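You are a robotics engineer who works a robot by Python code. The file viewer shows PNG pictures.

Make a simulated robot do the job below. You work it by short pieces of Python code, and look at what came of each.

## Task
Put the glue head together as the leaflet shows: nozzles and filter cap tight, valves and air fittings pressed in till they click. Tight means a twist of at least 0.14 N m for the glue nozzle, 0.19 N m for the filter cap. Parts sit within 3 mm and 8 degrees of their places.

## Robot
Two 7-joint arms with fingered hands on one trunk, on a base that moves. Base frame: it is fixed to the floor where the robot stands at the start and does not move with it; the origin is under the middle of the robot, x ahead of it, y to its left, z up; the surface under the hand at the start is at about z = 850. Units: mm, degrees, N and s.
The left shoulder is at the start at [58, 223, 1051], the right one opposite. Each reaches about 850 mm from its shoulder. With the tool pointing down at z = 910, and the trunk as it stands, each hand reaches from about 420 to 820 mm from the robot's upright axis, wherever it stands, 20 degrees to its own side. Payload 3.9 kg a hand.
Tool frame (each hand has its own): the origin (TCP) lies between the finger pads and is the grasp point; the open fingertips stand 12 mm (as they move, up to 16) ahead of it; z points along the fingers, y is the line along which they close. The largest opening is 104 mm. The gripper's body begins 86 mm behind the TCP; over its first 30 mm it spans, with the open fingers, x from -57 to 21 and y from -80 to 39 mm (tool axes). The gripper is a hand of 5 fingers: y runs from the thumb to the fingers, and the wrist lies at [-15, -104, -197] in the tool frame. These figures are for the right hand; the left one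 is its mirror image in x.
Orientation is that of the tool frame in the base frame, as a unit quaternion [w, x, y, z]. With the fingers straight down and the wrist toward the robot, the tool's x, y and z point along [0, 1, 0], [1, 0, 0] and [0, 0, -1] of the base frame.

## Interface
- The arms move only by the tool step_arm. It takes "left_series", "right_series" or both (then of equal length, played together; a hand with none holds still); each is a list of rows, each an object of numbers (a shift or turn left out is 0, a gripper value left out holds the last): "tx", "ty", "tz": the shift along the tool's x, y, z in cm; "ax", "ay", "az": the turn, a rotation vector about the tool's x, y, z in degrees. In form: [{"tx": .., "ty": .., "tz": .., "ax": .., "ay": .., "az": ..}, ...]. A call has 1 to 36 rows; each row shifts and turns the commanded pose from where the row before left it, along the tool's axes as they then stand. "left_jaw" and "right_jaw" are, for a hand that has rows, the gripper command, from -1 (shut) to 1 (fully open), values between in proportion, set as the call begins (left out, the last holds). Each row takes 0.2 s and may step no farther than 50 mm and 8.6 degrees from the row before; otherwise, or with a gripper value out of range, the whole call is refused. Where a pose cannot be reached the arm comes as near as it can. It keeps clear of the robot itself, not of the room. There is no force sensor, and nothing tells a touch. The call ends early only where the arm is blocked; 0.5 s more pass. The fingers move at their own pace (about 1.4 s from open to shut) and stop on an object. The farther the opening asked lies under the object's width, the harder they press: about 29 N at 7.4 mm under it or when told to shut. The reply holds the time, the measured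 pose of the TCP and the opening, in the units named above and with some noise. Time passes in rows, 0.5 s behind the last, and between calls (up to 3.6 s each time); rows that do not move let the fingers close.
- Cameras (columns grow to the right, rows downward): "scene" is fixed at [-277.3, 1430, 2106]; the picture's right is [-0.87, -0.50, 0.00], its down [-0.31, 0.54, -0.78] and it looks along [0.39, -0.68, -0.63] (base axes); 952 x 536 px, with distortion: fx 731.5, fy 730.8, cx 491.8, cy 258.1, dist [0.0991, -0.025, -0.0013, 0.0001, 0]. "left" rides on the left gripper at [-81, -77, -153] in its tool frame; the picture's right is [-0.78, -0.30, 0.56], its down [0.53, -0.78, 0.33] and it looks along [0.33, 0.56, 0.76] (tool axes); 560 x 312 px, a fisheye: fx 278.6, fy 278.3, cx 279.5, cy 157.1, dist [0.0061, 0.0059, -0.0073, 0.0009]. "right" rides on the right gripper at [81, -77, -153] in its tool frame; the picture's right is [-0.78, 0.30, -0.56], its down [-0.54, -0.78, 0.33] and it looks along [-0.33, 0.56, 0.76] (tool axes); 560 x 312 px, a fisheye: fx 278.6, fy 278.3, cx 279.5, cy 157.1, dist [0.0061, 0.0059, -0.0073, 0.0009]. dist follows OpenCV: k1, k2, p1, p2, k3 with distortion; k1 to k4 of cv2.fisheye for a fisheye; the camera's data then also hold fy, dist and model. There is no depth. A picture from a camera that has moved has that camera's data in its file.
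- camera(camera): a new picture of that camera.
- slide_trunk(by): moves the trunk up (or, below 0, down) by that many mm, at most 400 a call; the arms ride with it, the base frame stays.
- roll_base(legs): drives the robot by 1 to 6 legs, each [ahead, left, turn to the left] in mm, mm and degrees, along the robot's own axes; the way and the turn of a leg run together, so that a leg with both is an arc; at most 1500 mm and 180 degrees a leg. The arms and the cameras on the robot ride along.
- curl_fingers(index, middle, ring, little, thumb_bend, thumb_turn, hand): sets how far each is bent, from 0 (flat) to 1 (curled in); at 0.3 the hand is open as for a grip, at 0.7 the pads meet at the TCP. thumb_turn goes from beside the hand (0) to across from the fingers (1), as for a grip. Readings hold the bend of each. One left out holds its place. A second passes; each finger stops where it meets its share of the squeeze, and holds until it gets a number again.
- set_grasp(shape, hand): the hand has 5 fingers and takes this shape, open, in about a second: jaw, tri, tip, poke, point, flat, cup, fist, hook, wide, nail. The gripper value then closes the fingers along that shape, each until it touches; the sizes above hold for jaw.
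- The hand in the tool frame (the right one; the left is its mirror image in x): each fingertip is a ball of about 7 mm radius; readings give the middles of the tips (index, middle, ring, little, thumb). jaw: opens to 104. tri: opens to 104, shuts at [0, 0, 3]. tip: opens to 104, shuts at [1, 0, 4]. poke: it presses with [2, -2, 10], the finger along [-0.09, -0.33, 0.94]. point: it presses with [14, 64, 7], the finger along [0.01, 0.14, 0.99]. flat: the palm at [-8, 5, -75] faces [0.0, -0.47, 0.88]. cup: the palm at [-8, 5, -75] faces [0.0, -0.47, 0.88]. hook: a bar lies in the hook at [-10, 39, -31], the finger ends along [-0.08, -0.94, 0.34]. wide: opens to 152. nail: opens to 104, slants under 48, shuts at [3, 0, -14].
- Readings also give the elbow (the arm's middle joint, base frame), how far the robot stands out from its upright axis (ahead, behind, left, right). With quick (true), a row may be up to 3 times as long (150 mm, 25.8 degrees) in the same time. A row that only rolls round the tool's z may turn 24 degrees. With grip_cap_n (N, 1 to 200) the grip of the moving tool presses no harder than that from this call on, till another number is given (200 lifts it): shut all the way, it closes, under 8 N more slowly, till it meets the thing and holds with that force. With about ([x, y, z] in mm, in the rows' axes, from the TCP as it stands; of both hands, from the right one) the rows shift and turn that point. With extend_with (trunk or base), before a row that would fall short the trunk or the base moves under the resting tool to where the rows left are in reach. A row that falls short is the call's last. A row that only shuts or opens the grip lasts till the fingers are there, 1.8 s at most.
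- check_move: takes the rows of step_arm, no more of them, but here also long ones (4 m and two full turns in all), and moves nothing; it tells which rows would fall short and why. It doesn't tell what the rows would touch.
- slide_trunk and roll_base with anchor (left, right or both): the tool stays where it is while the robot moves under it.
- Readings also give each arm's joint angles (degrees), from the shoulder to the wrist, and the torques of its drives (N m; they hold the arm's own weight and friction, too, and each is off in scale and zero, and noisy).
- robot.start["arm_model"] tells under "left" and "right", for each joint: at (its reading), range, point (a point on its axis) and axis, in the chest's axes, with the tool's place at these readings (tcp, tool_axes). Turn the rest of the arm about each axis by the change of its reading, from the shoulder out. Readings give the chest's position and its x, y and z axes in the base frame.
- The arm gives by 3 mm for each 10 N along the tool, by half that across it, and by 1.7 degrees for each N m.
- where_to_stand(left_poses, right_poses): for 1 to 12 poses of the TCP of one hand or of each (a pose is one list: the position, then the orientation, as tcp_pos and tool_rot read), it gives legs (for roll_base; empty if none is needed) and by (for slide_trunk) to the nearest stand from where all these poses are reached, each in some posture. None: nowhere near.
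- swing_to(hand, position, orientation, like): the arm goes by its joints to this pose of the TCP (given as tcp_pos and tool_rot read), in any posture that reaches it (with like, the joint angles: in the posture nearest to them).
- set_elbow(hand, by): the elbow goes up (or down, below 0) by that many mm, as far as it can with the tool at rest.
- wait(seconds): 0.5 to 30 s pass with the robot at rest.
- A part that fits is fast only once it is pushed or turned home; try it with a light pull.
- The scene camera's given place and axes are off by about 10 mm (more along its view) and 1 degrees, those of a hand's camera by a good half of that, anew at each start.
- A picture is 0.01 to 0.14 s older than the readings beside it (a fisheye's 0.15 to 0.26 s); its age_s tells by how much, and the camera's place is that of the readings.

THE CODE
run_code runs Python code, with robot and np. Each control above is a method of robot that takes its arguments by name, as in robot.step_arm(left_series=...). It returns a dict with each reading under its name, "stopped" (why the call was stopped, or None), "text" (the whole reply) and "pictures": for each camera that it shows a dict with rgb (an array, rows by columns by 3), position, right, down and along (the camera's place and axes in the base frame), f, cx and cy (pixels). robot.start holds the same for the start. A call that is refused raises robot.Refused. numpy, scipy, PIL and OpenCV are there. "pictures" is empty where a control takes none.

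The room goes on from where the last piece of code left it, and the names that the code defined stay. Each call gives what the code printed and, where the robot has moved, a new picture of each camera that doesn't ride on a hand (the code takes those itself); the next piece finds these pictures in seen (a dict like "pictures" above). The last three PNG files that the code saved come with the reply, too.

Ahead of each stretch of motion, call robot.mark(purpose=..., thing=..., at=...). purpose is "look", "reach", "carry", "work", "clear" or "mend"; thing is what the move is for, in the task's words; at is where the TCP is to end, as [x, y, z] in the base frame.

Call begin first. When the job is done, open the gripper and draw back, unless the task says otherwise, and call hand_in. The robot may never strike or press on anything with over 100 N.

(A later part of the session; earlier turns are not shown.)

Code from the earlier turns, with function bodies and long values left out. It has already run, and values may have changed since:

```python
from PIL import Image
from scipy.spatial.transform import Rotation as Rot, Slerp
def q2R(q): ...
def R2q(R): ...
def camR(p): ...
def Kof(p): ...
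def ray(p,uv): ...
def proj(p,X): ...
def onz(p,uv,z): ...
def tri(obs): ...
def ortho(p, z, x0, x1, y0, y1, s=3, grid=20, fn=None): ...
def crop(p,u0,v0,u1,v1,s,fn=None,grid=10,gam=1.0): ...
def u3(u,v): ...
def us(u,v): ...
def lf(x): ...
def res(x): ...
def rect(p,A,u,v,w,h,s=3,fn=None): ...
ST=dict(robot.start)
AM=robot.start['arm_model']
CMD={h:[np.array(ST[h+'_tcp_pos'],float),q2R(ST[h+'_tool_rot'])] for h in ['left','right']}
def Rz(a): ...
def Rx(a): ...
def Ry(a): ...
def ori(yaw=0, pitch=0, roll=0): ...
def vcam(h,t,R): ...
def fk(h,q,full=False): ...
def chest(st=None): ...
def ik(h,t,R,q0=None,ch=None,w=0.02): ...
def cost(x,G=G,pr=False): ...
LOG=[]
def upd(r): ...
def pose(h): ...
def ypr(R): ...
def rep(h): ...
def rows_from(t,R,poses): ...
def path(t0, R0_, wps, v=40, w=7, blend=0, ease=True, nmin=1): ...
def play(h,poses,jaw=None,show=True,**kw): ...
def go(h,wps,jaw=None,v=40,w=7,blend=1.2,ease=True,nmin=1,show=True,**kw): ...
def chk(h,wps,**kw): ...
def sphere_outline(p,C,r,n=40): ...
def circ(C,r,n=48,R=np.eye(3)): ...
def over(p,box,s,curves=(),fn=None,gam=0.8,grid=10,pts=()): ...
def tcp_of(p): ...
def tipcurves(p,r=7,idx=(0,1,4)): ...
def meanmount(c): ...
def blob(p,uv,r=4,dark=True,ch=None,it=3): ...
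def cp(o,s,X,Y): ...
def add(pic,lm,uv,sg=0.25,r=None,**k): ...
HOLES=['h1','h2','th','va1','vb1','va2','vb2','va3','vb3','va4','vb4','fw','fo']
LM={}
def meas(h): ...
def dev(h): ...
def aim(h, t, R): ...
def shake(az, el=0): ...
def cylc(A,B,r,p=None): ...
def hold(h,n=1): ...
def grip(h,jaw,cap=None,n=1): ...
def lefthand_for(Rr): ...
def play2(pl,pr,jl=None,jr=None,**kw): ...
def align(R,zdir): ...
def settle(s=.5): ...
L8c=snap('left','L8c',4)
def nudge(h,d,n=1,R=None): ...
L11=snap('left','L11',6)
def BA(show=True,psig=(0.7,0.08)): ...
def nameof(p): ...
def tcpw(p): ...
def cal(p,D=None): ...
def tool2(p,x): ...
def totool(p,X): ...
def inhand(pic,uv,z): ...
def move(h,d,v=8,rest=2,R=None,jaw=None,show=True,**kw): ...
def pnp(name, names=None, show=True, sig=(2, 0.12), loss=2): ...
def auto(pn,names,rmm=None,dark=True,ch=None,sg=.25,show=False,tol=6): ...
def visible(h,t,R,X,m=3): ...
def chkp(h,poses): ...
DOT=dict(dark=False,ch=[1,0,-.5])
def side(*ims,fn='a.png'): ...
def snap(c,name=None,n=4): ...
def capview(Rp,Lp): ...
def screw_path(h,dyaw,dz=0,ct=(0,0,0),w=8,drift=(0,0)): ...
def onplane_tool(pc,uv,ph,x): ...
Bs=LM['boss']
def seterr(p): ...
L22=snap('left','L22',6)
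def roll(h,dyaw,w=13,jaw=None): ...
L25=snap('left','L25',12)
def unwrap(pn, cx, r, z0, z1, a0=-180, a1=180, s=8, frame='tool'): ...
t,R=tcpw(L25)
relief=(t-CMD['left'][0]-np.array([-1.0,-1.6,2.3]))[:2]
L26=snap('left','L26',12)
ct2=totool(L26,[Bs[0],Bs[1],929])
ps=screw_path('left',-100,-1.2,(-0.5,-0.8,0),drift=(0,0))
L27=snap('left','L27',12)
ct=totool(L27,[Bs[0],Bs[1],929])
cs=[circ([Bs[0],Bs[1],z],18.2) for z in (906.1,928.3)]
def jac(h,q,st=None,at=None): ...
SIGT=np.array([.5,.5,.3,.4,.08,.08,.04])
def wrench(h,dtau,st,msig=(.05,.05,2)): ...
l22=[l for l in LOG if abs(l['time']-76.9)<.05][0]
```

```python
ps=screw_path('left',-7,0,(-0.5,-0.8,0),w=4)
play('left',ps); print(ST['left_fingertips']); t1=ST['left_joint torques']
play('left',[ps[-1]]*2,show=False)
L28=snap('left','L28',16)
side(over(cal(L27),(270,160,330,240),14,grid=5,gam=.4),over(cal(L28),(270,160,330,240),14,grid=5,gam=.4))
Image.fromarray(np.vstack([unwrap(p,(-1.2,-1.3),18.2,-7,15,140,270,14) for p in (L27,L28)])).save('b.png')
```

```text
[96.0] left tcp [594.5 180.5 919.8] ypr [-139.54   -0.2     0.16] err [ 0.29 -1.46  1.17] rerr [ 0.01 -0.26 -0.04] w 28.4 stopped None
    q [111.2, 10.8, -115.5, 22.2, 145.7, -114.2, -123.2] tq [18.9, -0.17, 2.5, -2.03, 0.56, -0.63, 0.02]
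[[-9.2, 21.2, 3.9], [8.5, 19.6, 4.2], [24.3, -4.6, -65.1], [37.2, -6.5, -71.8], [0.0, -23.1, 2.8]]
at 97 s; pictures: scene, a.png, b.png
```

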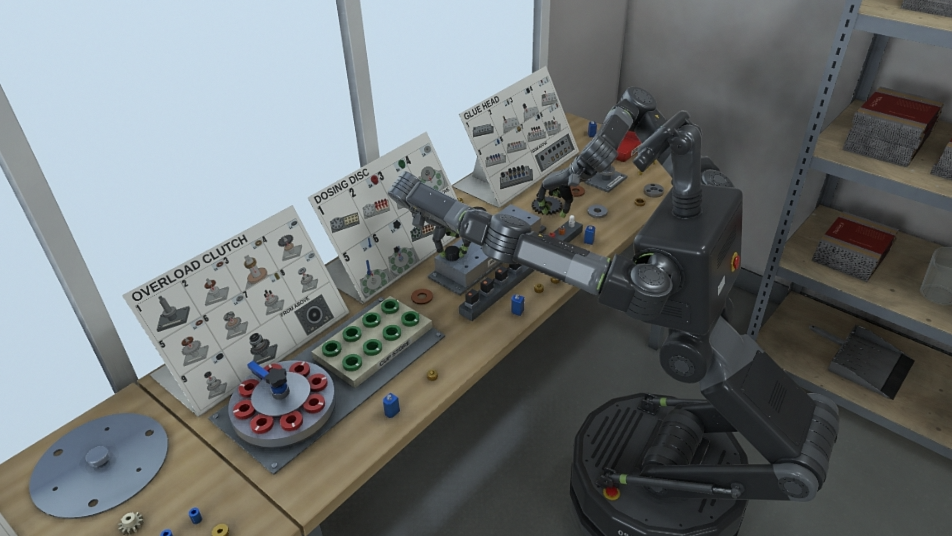

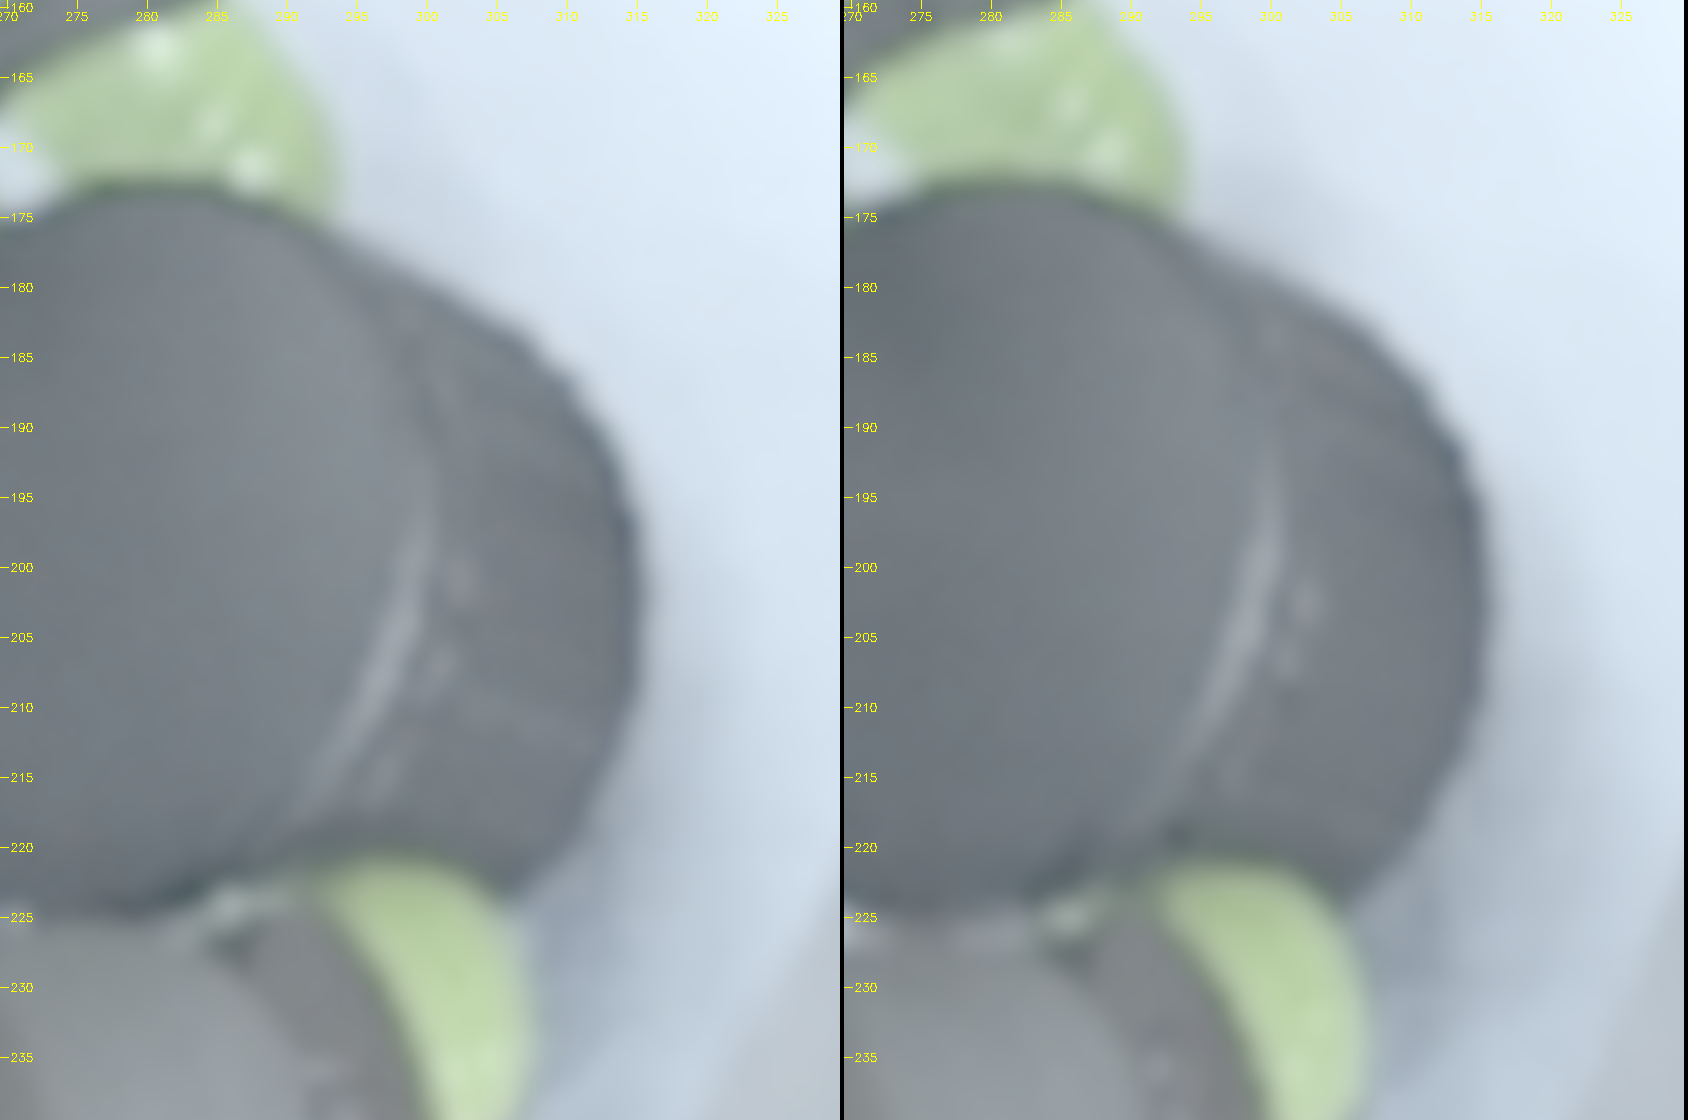

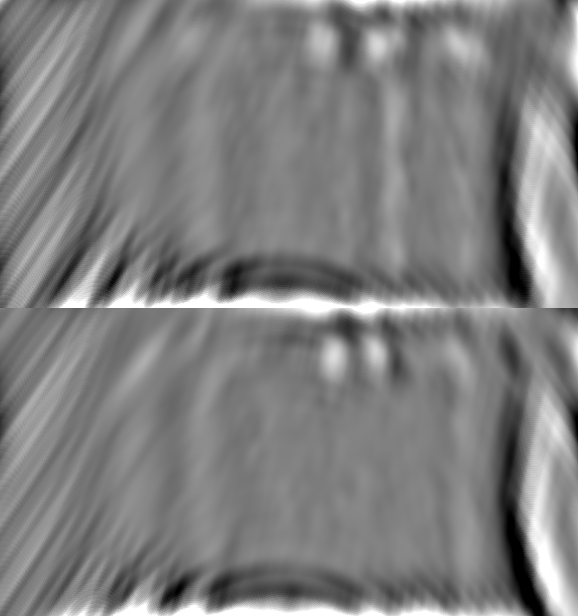

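```python
def regrip_path(h,dyaw,A,ct,z,w=13):
    ps=roll(h,dyaw,w); R=ps[-1][1]; t=np.array([A[0],A[1],z])-R@np.array([ct[0],ct[1],0])
    ps[-1]=(t,R); return ps
grip('left',0.1)
ct=(-0.3,-1.0); A=Bs[:2]-np.array([-0.8,-1.6])
play('left',regrip_path('left',259.5,A,ct,920.5))
grip('left',-1,16)
L29=snap('left','L29',8)
ps=screw_path('left',-160,-0.7,(ct[0],ct[1],0))
play('left',ps+[ps[-1]]*2); print(ST['left_fingertips'])
L30=snap('left','L30',16); auto('L30',HOLES); pnp('L30'); print(tcpw(L30)[0],seterr(L30),totool(L30,[Bs[0],Bs[1],928]))
cs=[circ([Bs[0],Bs[1],z],18.2) for z in (905.3,927.5)]
side(over(cal(L29),(240,150,340,250),9,grid=5,gam=.5),over(cal(L30),(240,150,340,250),9,cs,grid=5,gam=.5))
```

```text
[98.7] grip left 56.9 [[-9.3, 35.8, 4.5], [7.9, 34.4, 4.2], [-0.1, -37.0, 3.4]] None
[104.3] left tcp [594.6 182.8 923.1] ypr [120.02   0.03   0.11] err [ 0.45 -1.19  2.6 ] rerr [-0.03  0.11  0.02] w 56.9 stopped None
    q [119.9, 5.5, -123.1, 47.2, 108.3, -115.6, 150.6] tq [17.86, 0.56, 3.06, -3.57, -0.32, -0.76, -0.07]
[105.9] grip left 29.9 [[-8.2, 20.0, 4.6], [9.4, 21.0, 4.3], [0.1, -24.0, 2.7]] None
[110.8] left tcp [596.  180.7 921.9] ypr [-39.84  -0.     0.  ] err [ 0.13 -2.16  2.1 ] rerr [-0.   -0.    0.16] w 27.6 stopped None
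    q [123.2, 45.9, -111.2, 90.9, 104.6, -48.9, 2.2] tq [16.58, -1.49, 7.44, -2.94, -0.3, 0.83, -0.07]
[[-8.2, 20.0, 4.6], [9.4, 21.0, 4.3], [24.7, -3.4, -65.8], [36.7, -6.0, -70.3], [-0.8, -24.2, 2.9]]
pnp L30 9 [ 0.89 -1.15  0.2  -0.03 -0.01 -0.03] rms 0.08
[595.18 180.77 921.77] [-0.69 -2.09  1.97] [ 0.   -1.39 -6.24]
at 111 s; pictures: scene, a.png
```

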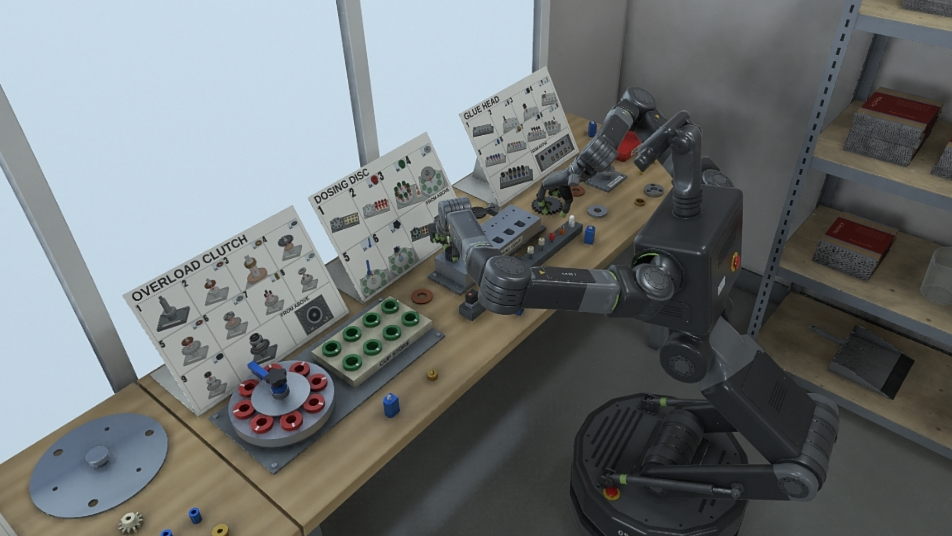

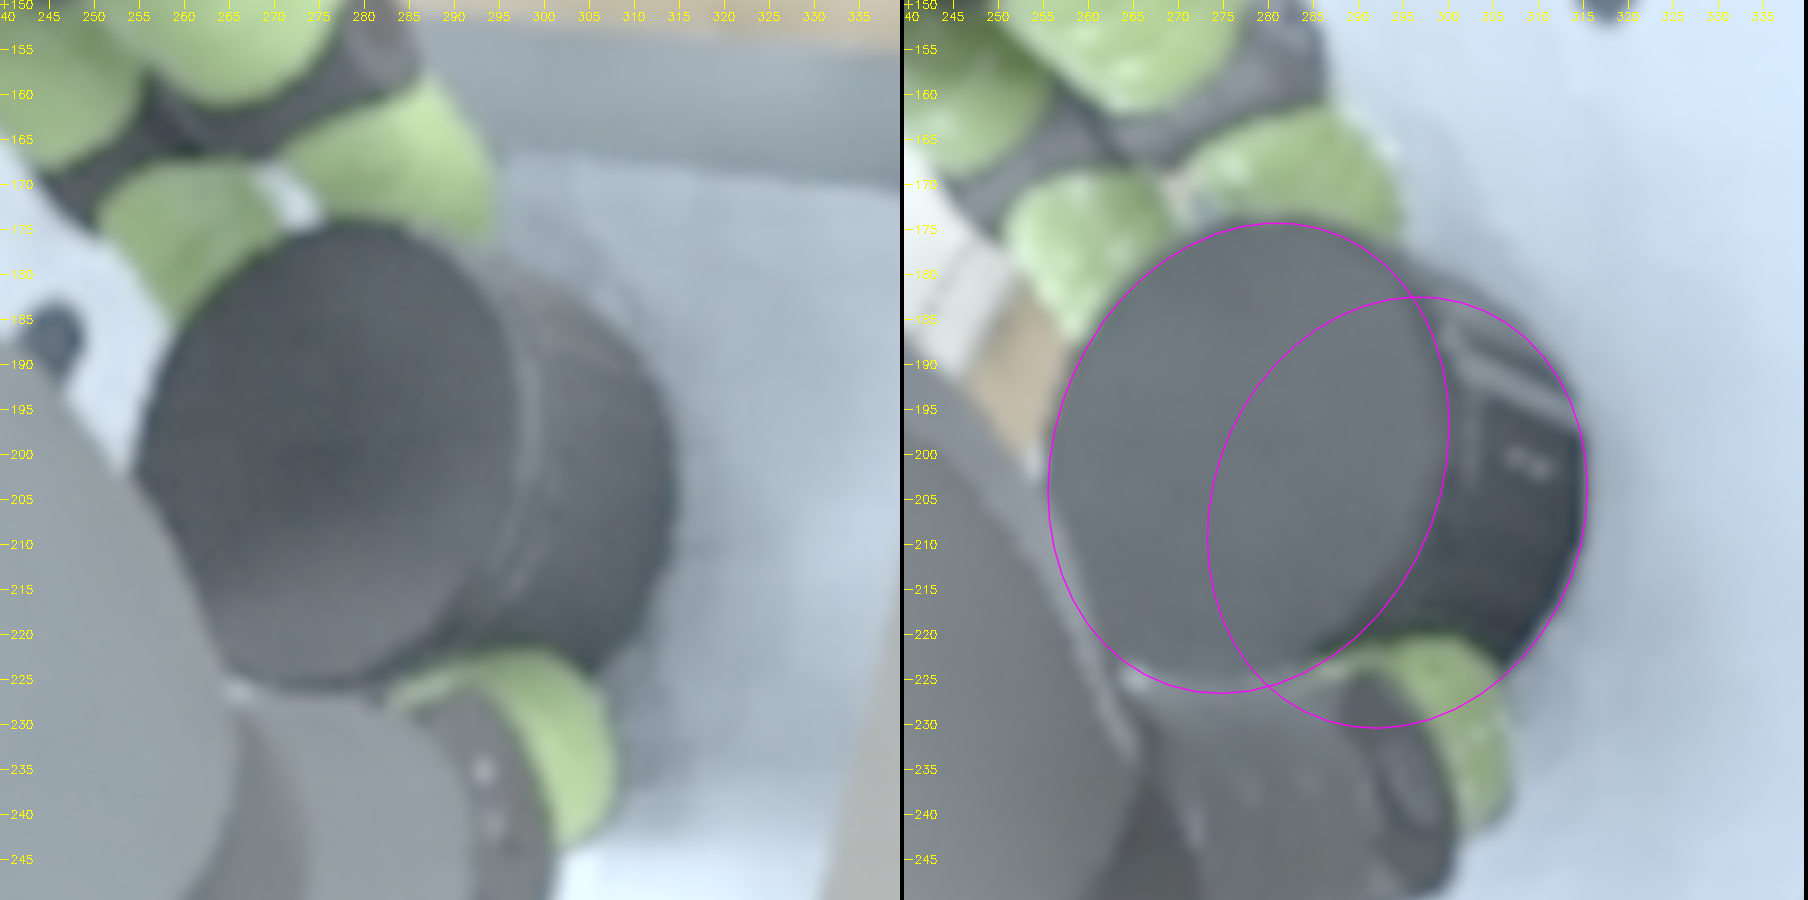

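```python
ps=screw_path('left',-92,-0.5,(ct[0],ct[1],0))
play('left',ps+[ps[-1]]*2); print(ST['left_fingertips'])
print(wrench('left',np.array(ST['left_joint torques'])-l22['left_joint torques'],ST))
L31=snap('left','L31',16); auto('L31',['h1','h2']); auto('L31',['d1','d2','d3','d4'],**DOT); pnp('L31'); print(tcpw(L31)[0],seterr(L31),totool(L31,[Bs[0],Bs[1],928]))
cs=[circ([Bs[0],Bs[1],z],18.2) for z in (904.8,927.0)]
side(over(cal(L27),(240,150,340,250),9,cs,grid=5,gam=.5),over(cal(L31),(240,150,340,250),9,cs,grid=5,gam=.5))
```

```text
[114.3] left tcp [593.9 182.1 921.1] ypr [-131.94   -0.12    0.32] err [-0.56 -0.23  1.8 ] rerr [-0.12 -0.32  0.06] w 27.1 stopped None
    q [106.9, 17.3, -91.5, 31.0, 127.7, -111.3, -109.7] tq [20.75, 0.67, 4.27, -0.26, 0.84, -0.31, 0.01]
[[-8.2, 20.0, 4.6], [9.4, 21.0, 4.3], [24.7, -3.4, -65.8], [36.7, -6.0, -70.3], [-0.1, -24.3, 2.8]]
(array([ 1.02, -2.78,  6.11, -0.  , -0.01,  0.07]), array([0.52, 0.45, 0.74, 0.05, 0.05, 0.05]))
pnp L31 6 [ 0.73  0.23  0.12 -0.08  0.07 -0.04] rms 0.16
[593.9  181.57 922.54] [-0.56 -0.76  3.24] [ 0.11 -0.22 -5.46]
at 114 s; pictures: scene, a.png
```

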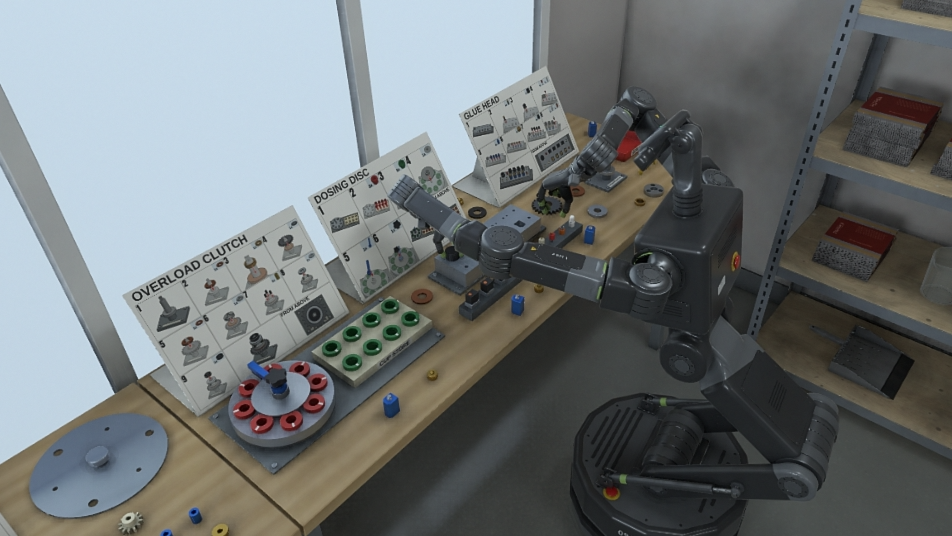

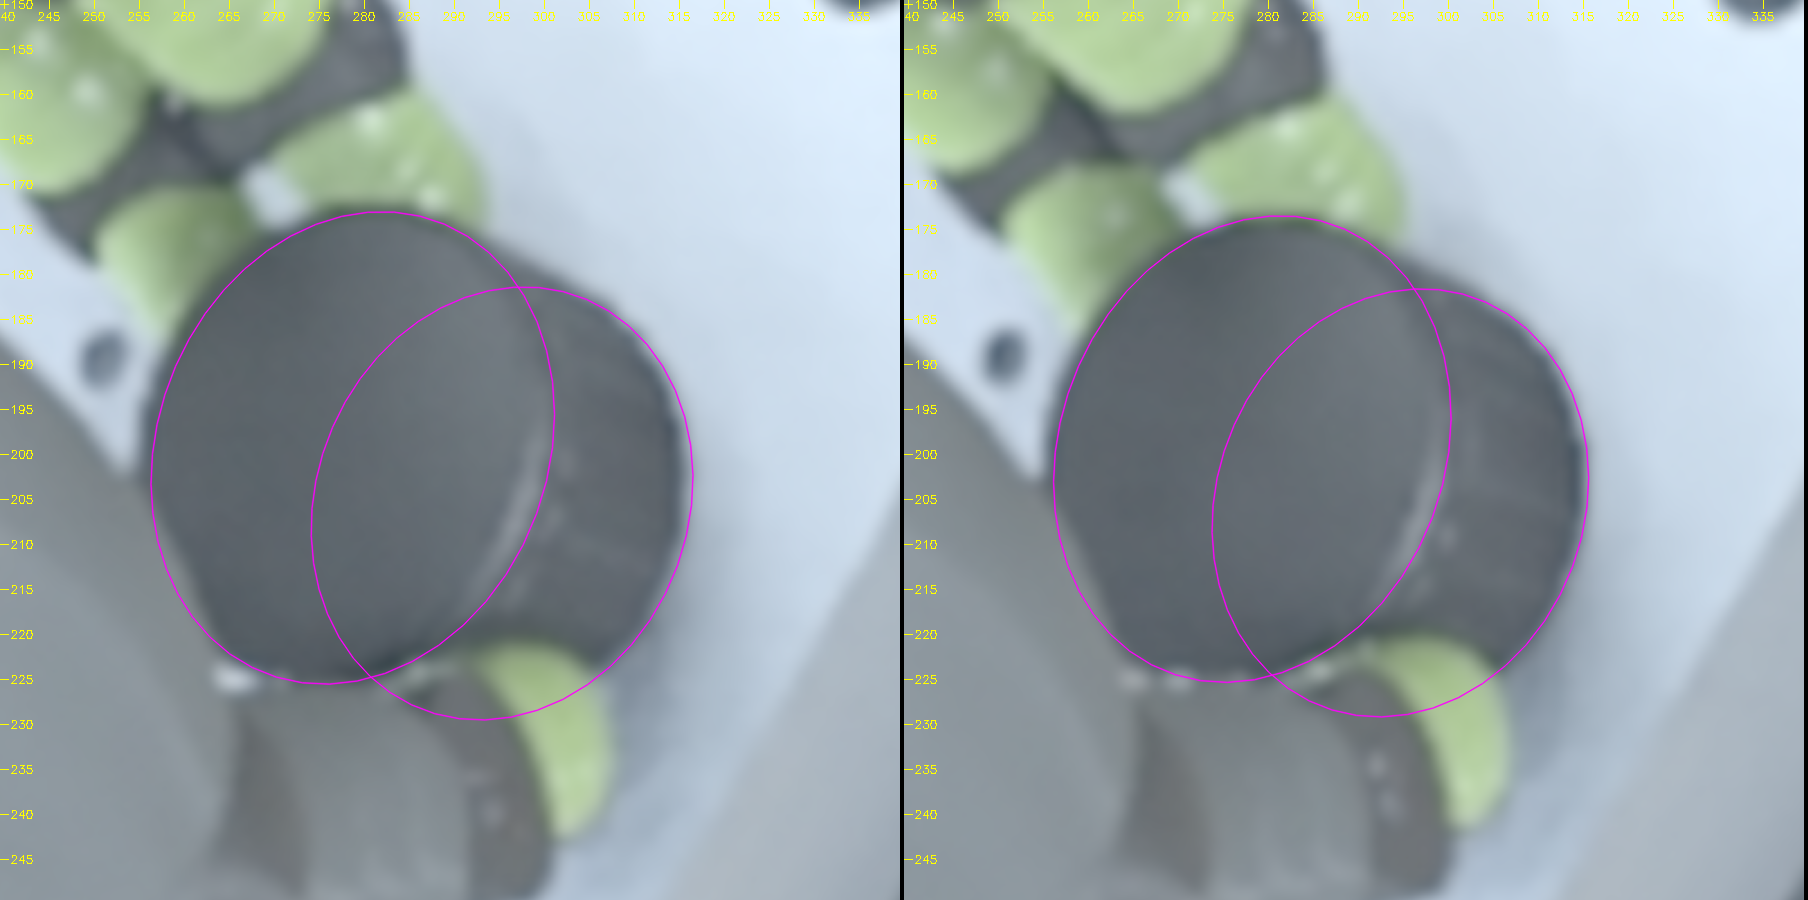

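```python
tq0=np.array(ST['left_joint torques'])
move('left',[0,0,4.5],v=2.5,rest=2); print(wrench('left',np.array(ST['left_joint torques'])-tq0,ST)); print(ST['left_fingertips'])
L32=snap('left','L32',12); auto('L32',['h1','h2']); auto('L32',['d1','d2','d3','d4'],**DOT); pnp('L32'); print(tcpw(L32)[0],seterr(L32))
side(over(cal(L31),(240,150,340,250),9,cs,grid=5,gam=.5),over(cal(L32),(240,150,340,250),9,cs,grid=5,gam=.5))
```

```text
[115.7] left tcp [595.7 182.2 921.7] ypr [-131.94   -0.08    0.21] err [ 1.24 -0.13 -2.1 ] rerr [-0.08 -0.21  0.06] w 26.8 stopped None
    q [107.0, 17.2, -91.3, 30.9, 127.6, -111.5, -109.5] tq [26.57, 0.05, 6.48, -1.15, 1.6, -0.35, -0.06]
(array([ 2.53, -0.19, 10.37,  0.01,  0.  , -0.1 ]), array([0.52, 0.45, 0.74, 0.05, 0.05, 0.05]))
[[-8.9, 20.9, 5.1], [9.8, 21.2, 4.5], [24.7, -3.4, -65.8], [36.7, -6.0, -70.3], [-1.4, -24.4, 2.8]]
pnp L32 6 [-0.09 -0.01 -0.59 -0.08  0.05 -0.02] rms 0.17
[594.07 181.51 923.43] [-0.39 -0.81 -0.37]
at 116 s; pictures: scene, a.png
```

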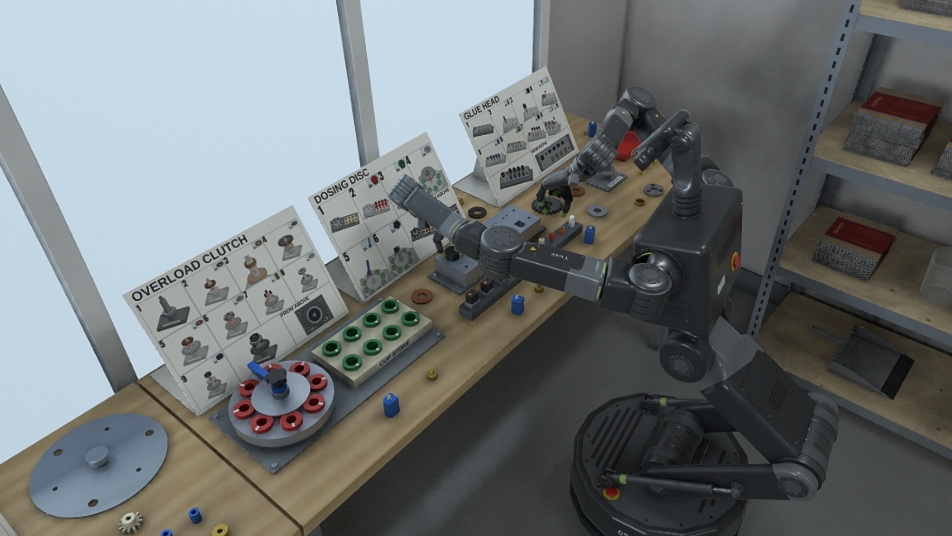

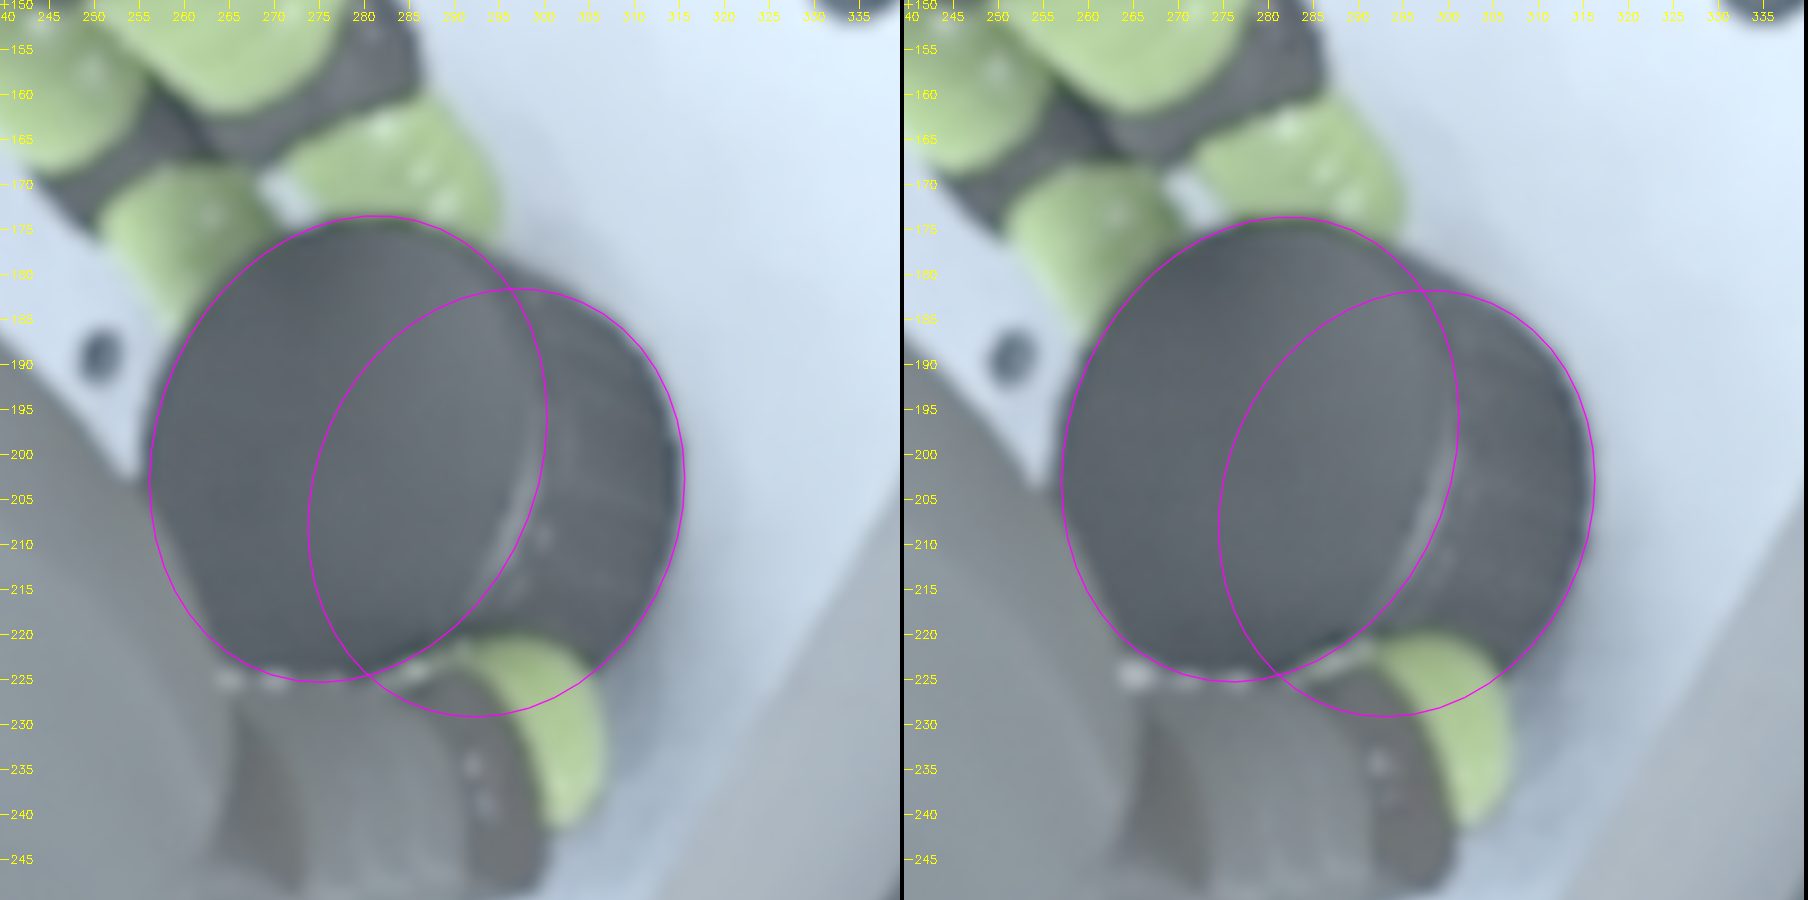

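```python
move('left',[0,0,-3.7],v=4,rest=0,show=False)
grip('left',0.1); tqfree=np.array(ST['left_joint torques']); print(tqfree)
play('left',regrip_path('left',252,A,ct,920.0),show=False)
grip('left',-1,16)
ps=screw_path('left',-252,-1.0,(ct[0],ct[1],0))
play('left',ps); print(ST['left_fingertips'])
print(wrench('left',np.array(ST['left_joint torques'])-tqfree,ST))
play('left',[ps[-1]]*2)
print(wrench('left',np.array(ST['left_joint torques'])-tqfree,ST))
L33=snap('left','L33',16); auto('L33',['h1','h2']); auto('L33',['d1','d2','d3','d4'],**DOT); pnp('L33'); print(tcpw(L33)[0],seterr(L33),totool(L33,[Bs[0],Bs[1],928]))
side(over(cal(L31),(240,150,340,250),9,cs,grid=5,gam=.5),over(cal(L33),(240,150,340,250),9,cs,grid=5,gam=.5))
```

```text
[118.0] grip left 57.9 [[-8.9, 35.8, 4.1], [8.5, 36.1, 3.8], [0.1, -36.8, 3.4]] None
[19.33  0.65  3.73 -0.46  0.67 -0.3  -0.04]
[125.3] grip left 26.6 [[-9.6, 19.8, 4.8], [8.7, 20.2, 3.7], [0.3, -25.2, 2.7]] None
[132.5] left tcp [595.9 179.6 923.1] ypr [-131.47    0.07    0.15] err [ 1.44 -2.73  4.1 ] rerr [-0.15 -0.07  0.53] w 25.7 stopped None
    q [107.1, 17.1, -92.0, 30.7, 128.3, -111.1, -109.5] tq [20.97, 1.16, 3.3, -1.02, 0.15, -1.55, -0.23]
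[[-9.2, 21.8, 4.3], [9.9, 19.1, 3.8], [25.6, -4.4, -66.6], [36.8, -4.8, -70.6], [-5.3, -24.1, 2.5]]
(array([-2.07,  4.54,  2.82,  0.03,  0.  , -0.47]), array([0.52, 0.45, 0.74, 0.05, 0.05, 0.05]))
[133.0] left tcp [596.1 179.4 923.2] ypr [-131.33    0.07    0.15] err [ 1.64 -2.93  4.2 ] rerr [-0.15 -0.07  0.67] w 25.5 stopped None
    q [107.1, 17.1, -92.0, 30.7, 128.3, -111.1, -109.4] tq [20.65, 1.36, 3.5, -0.95, 0.18, -1.62, -0.25]
(array([-2.38,  4.51,  2.74,  0.02,  0.  , -0.5 ]), array([0.52, 0.45, 0.74, 0.05, 0.05, 0.05]))
pnp L33 6 [-0.75 -0.17  0.   -0.11  0.06 -0.06] rms 0.16
[594.94 179.94 923.3 ] [ 0.48 -2.38  4.3 ] [-1.76 -0.74 -4.71]
at 133 s; pictures: scene, a.png
```

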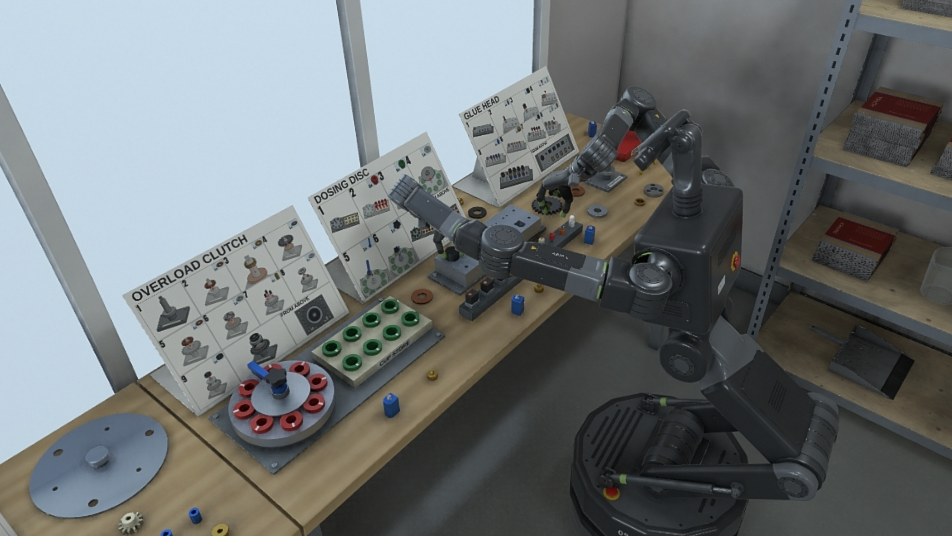

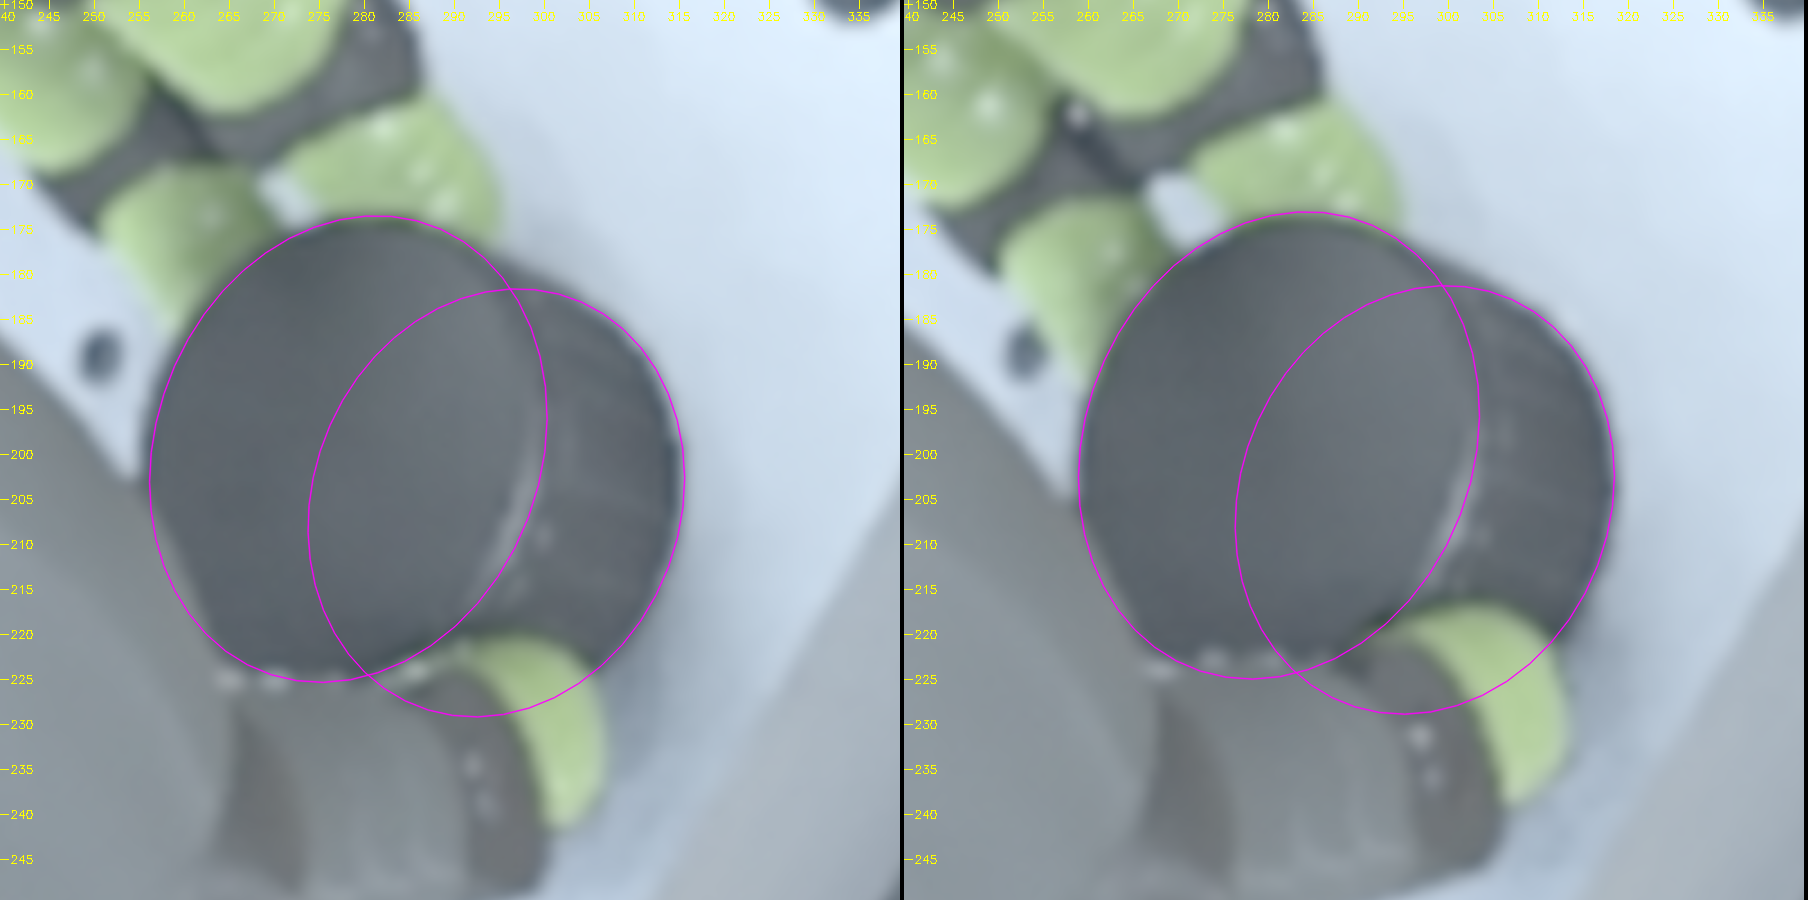

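```python
robot.mark(purpose='clear',thing='filter cap',at=[500,375,990])
grip('left',0.1)
cl,Cl=CMD['left']
for yw in (-30,-40,-50):
    print(yw,visible('left',[500,375,990],ori(yw),[LM[n]+[0,0,k] for n in ('h1','h2','th','va1','va4','w1') for k in (0,50)]).astype(int))
ps=path(cl,Cl,[(cl+[0,0,50],ori(-125)),(np.array([500,375,990.]),ori(-40))],v=30,w=8,blend=1.5)
play('left',ps+[ps[-1]]*2,jaw=-0.1)
L34=snap('left','L34',8); R20=snap('right','R20',8)
auto('L34',HOLES); auto('L34',['d1','d2','d3','d4'],**DOT); pnp('L34')
auto('R20',['h2','va1','vb1','va2','vb2','va3','vb3','va4','vb4']); auto('R20',['d2','d3','d4'],**DOT); pnp('R20'); print(seterr(R20),seterr(L34))
crop(L34,0,0,560,312,3,'b.png',20)
def cylm(P,r,z0,z1,p=None): return cylc(np.array([P[0],P[1],z0]),np.array([P[0],P[1],z1]),r,p)
def multi(pics,C,curves,half=22,s=None,fn='a.png',gam=.7,W=430):
    ims=[]
    for pn in pics:
        p=cal(pn); uv=proj(p,C)[0]; k=278.6/np.linalg.norm(np.array(C)-p['position']); hh=max(int(half*k),8)
        cs=curves(p) if callable(curves) else curves
        ims.append(over(p,(uv[0]-hh,uv[1]-hh,uv[0]+hh,uv[1]+hh),max(1,int(W/2/hh)),cs,gam=gam,grid=10))
    H=max(i.shape[0] for i in ims); im=np.hstack([np.pad(i,((0,H-i.shape[0]),(0,4),(0,0))) for i in ims])
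    if fn: Image.fromarray(im).save(fn)
    return im
def stack(ims,fn='a.png'):
    W=max(i.shape[1] for i in ims); Image.fromarray(np.vstack([np.pad(i,((0,4),(0,W-i.shape[1]),(0,0))) for i in ims])).save(fn)
W1=LM['w1']; RDp=LM['red']; print(W1,LM['w2'],RDp)
stack([multi([R20,L11,L33,L34],W1-[0,0,15],lambda p:cylm(W1,8.5,890,908)+[circ([W1[0],W1[1],872],5)],half=28,fn=None),
       multi([R20,L11,L33,L8c],RDp-[0,0,13],lambda p:cylm(RDp,7,883,900)+[circ([RDp[0],RDp[1],872],3)],half=28,fn=None)])
```

```text
[134.6] grip left 57.3 [[-9.2, 36.3, 3.9], [8.7, 36.3, 4.7], [0.0, -37.6, 3.5]] None
-30 [1 1 1 0 1 0 0 0 0 0 0 0]
-40 [1 1 1 0 1 0 1 0 0 0 0 0]
-50 [1 1 1 1 1 1 1 0 0 0 0 0]
[138.9] left tcp [500.7 374.9 995.2] ypr [-40.35   0.21  -0.1 ] err [ 0.7 -0.1  5.2] rerr [-0.21 -0.1  -0.35] w 47.1 stopped None
    q [127.1, 74.8, -98.2, 94.2, 111.3, -72.7, -20.1] tq [9.62, -5.6, 7.21, -1.1, 0.28, 0.69, 0.02]
pnp L34 8 [-0.46  1.68 -0.1  -0.02  0.04  0.  ] rms 0.13
pnp R20 12 [ 0.42 -0.33  0.22  0.09  0.01 -0.03] rms 0.07
[-1.06 -2.24  1.33] [-1.19  0.98  4.13]
[431.5   48.47 913.19] [423.88   0.94 913.4 ] [416.22 -46.79 904.1 ]
at 139 s; pictures: scene, b.png, a.png
```

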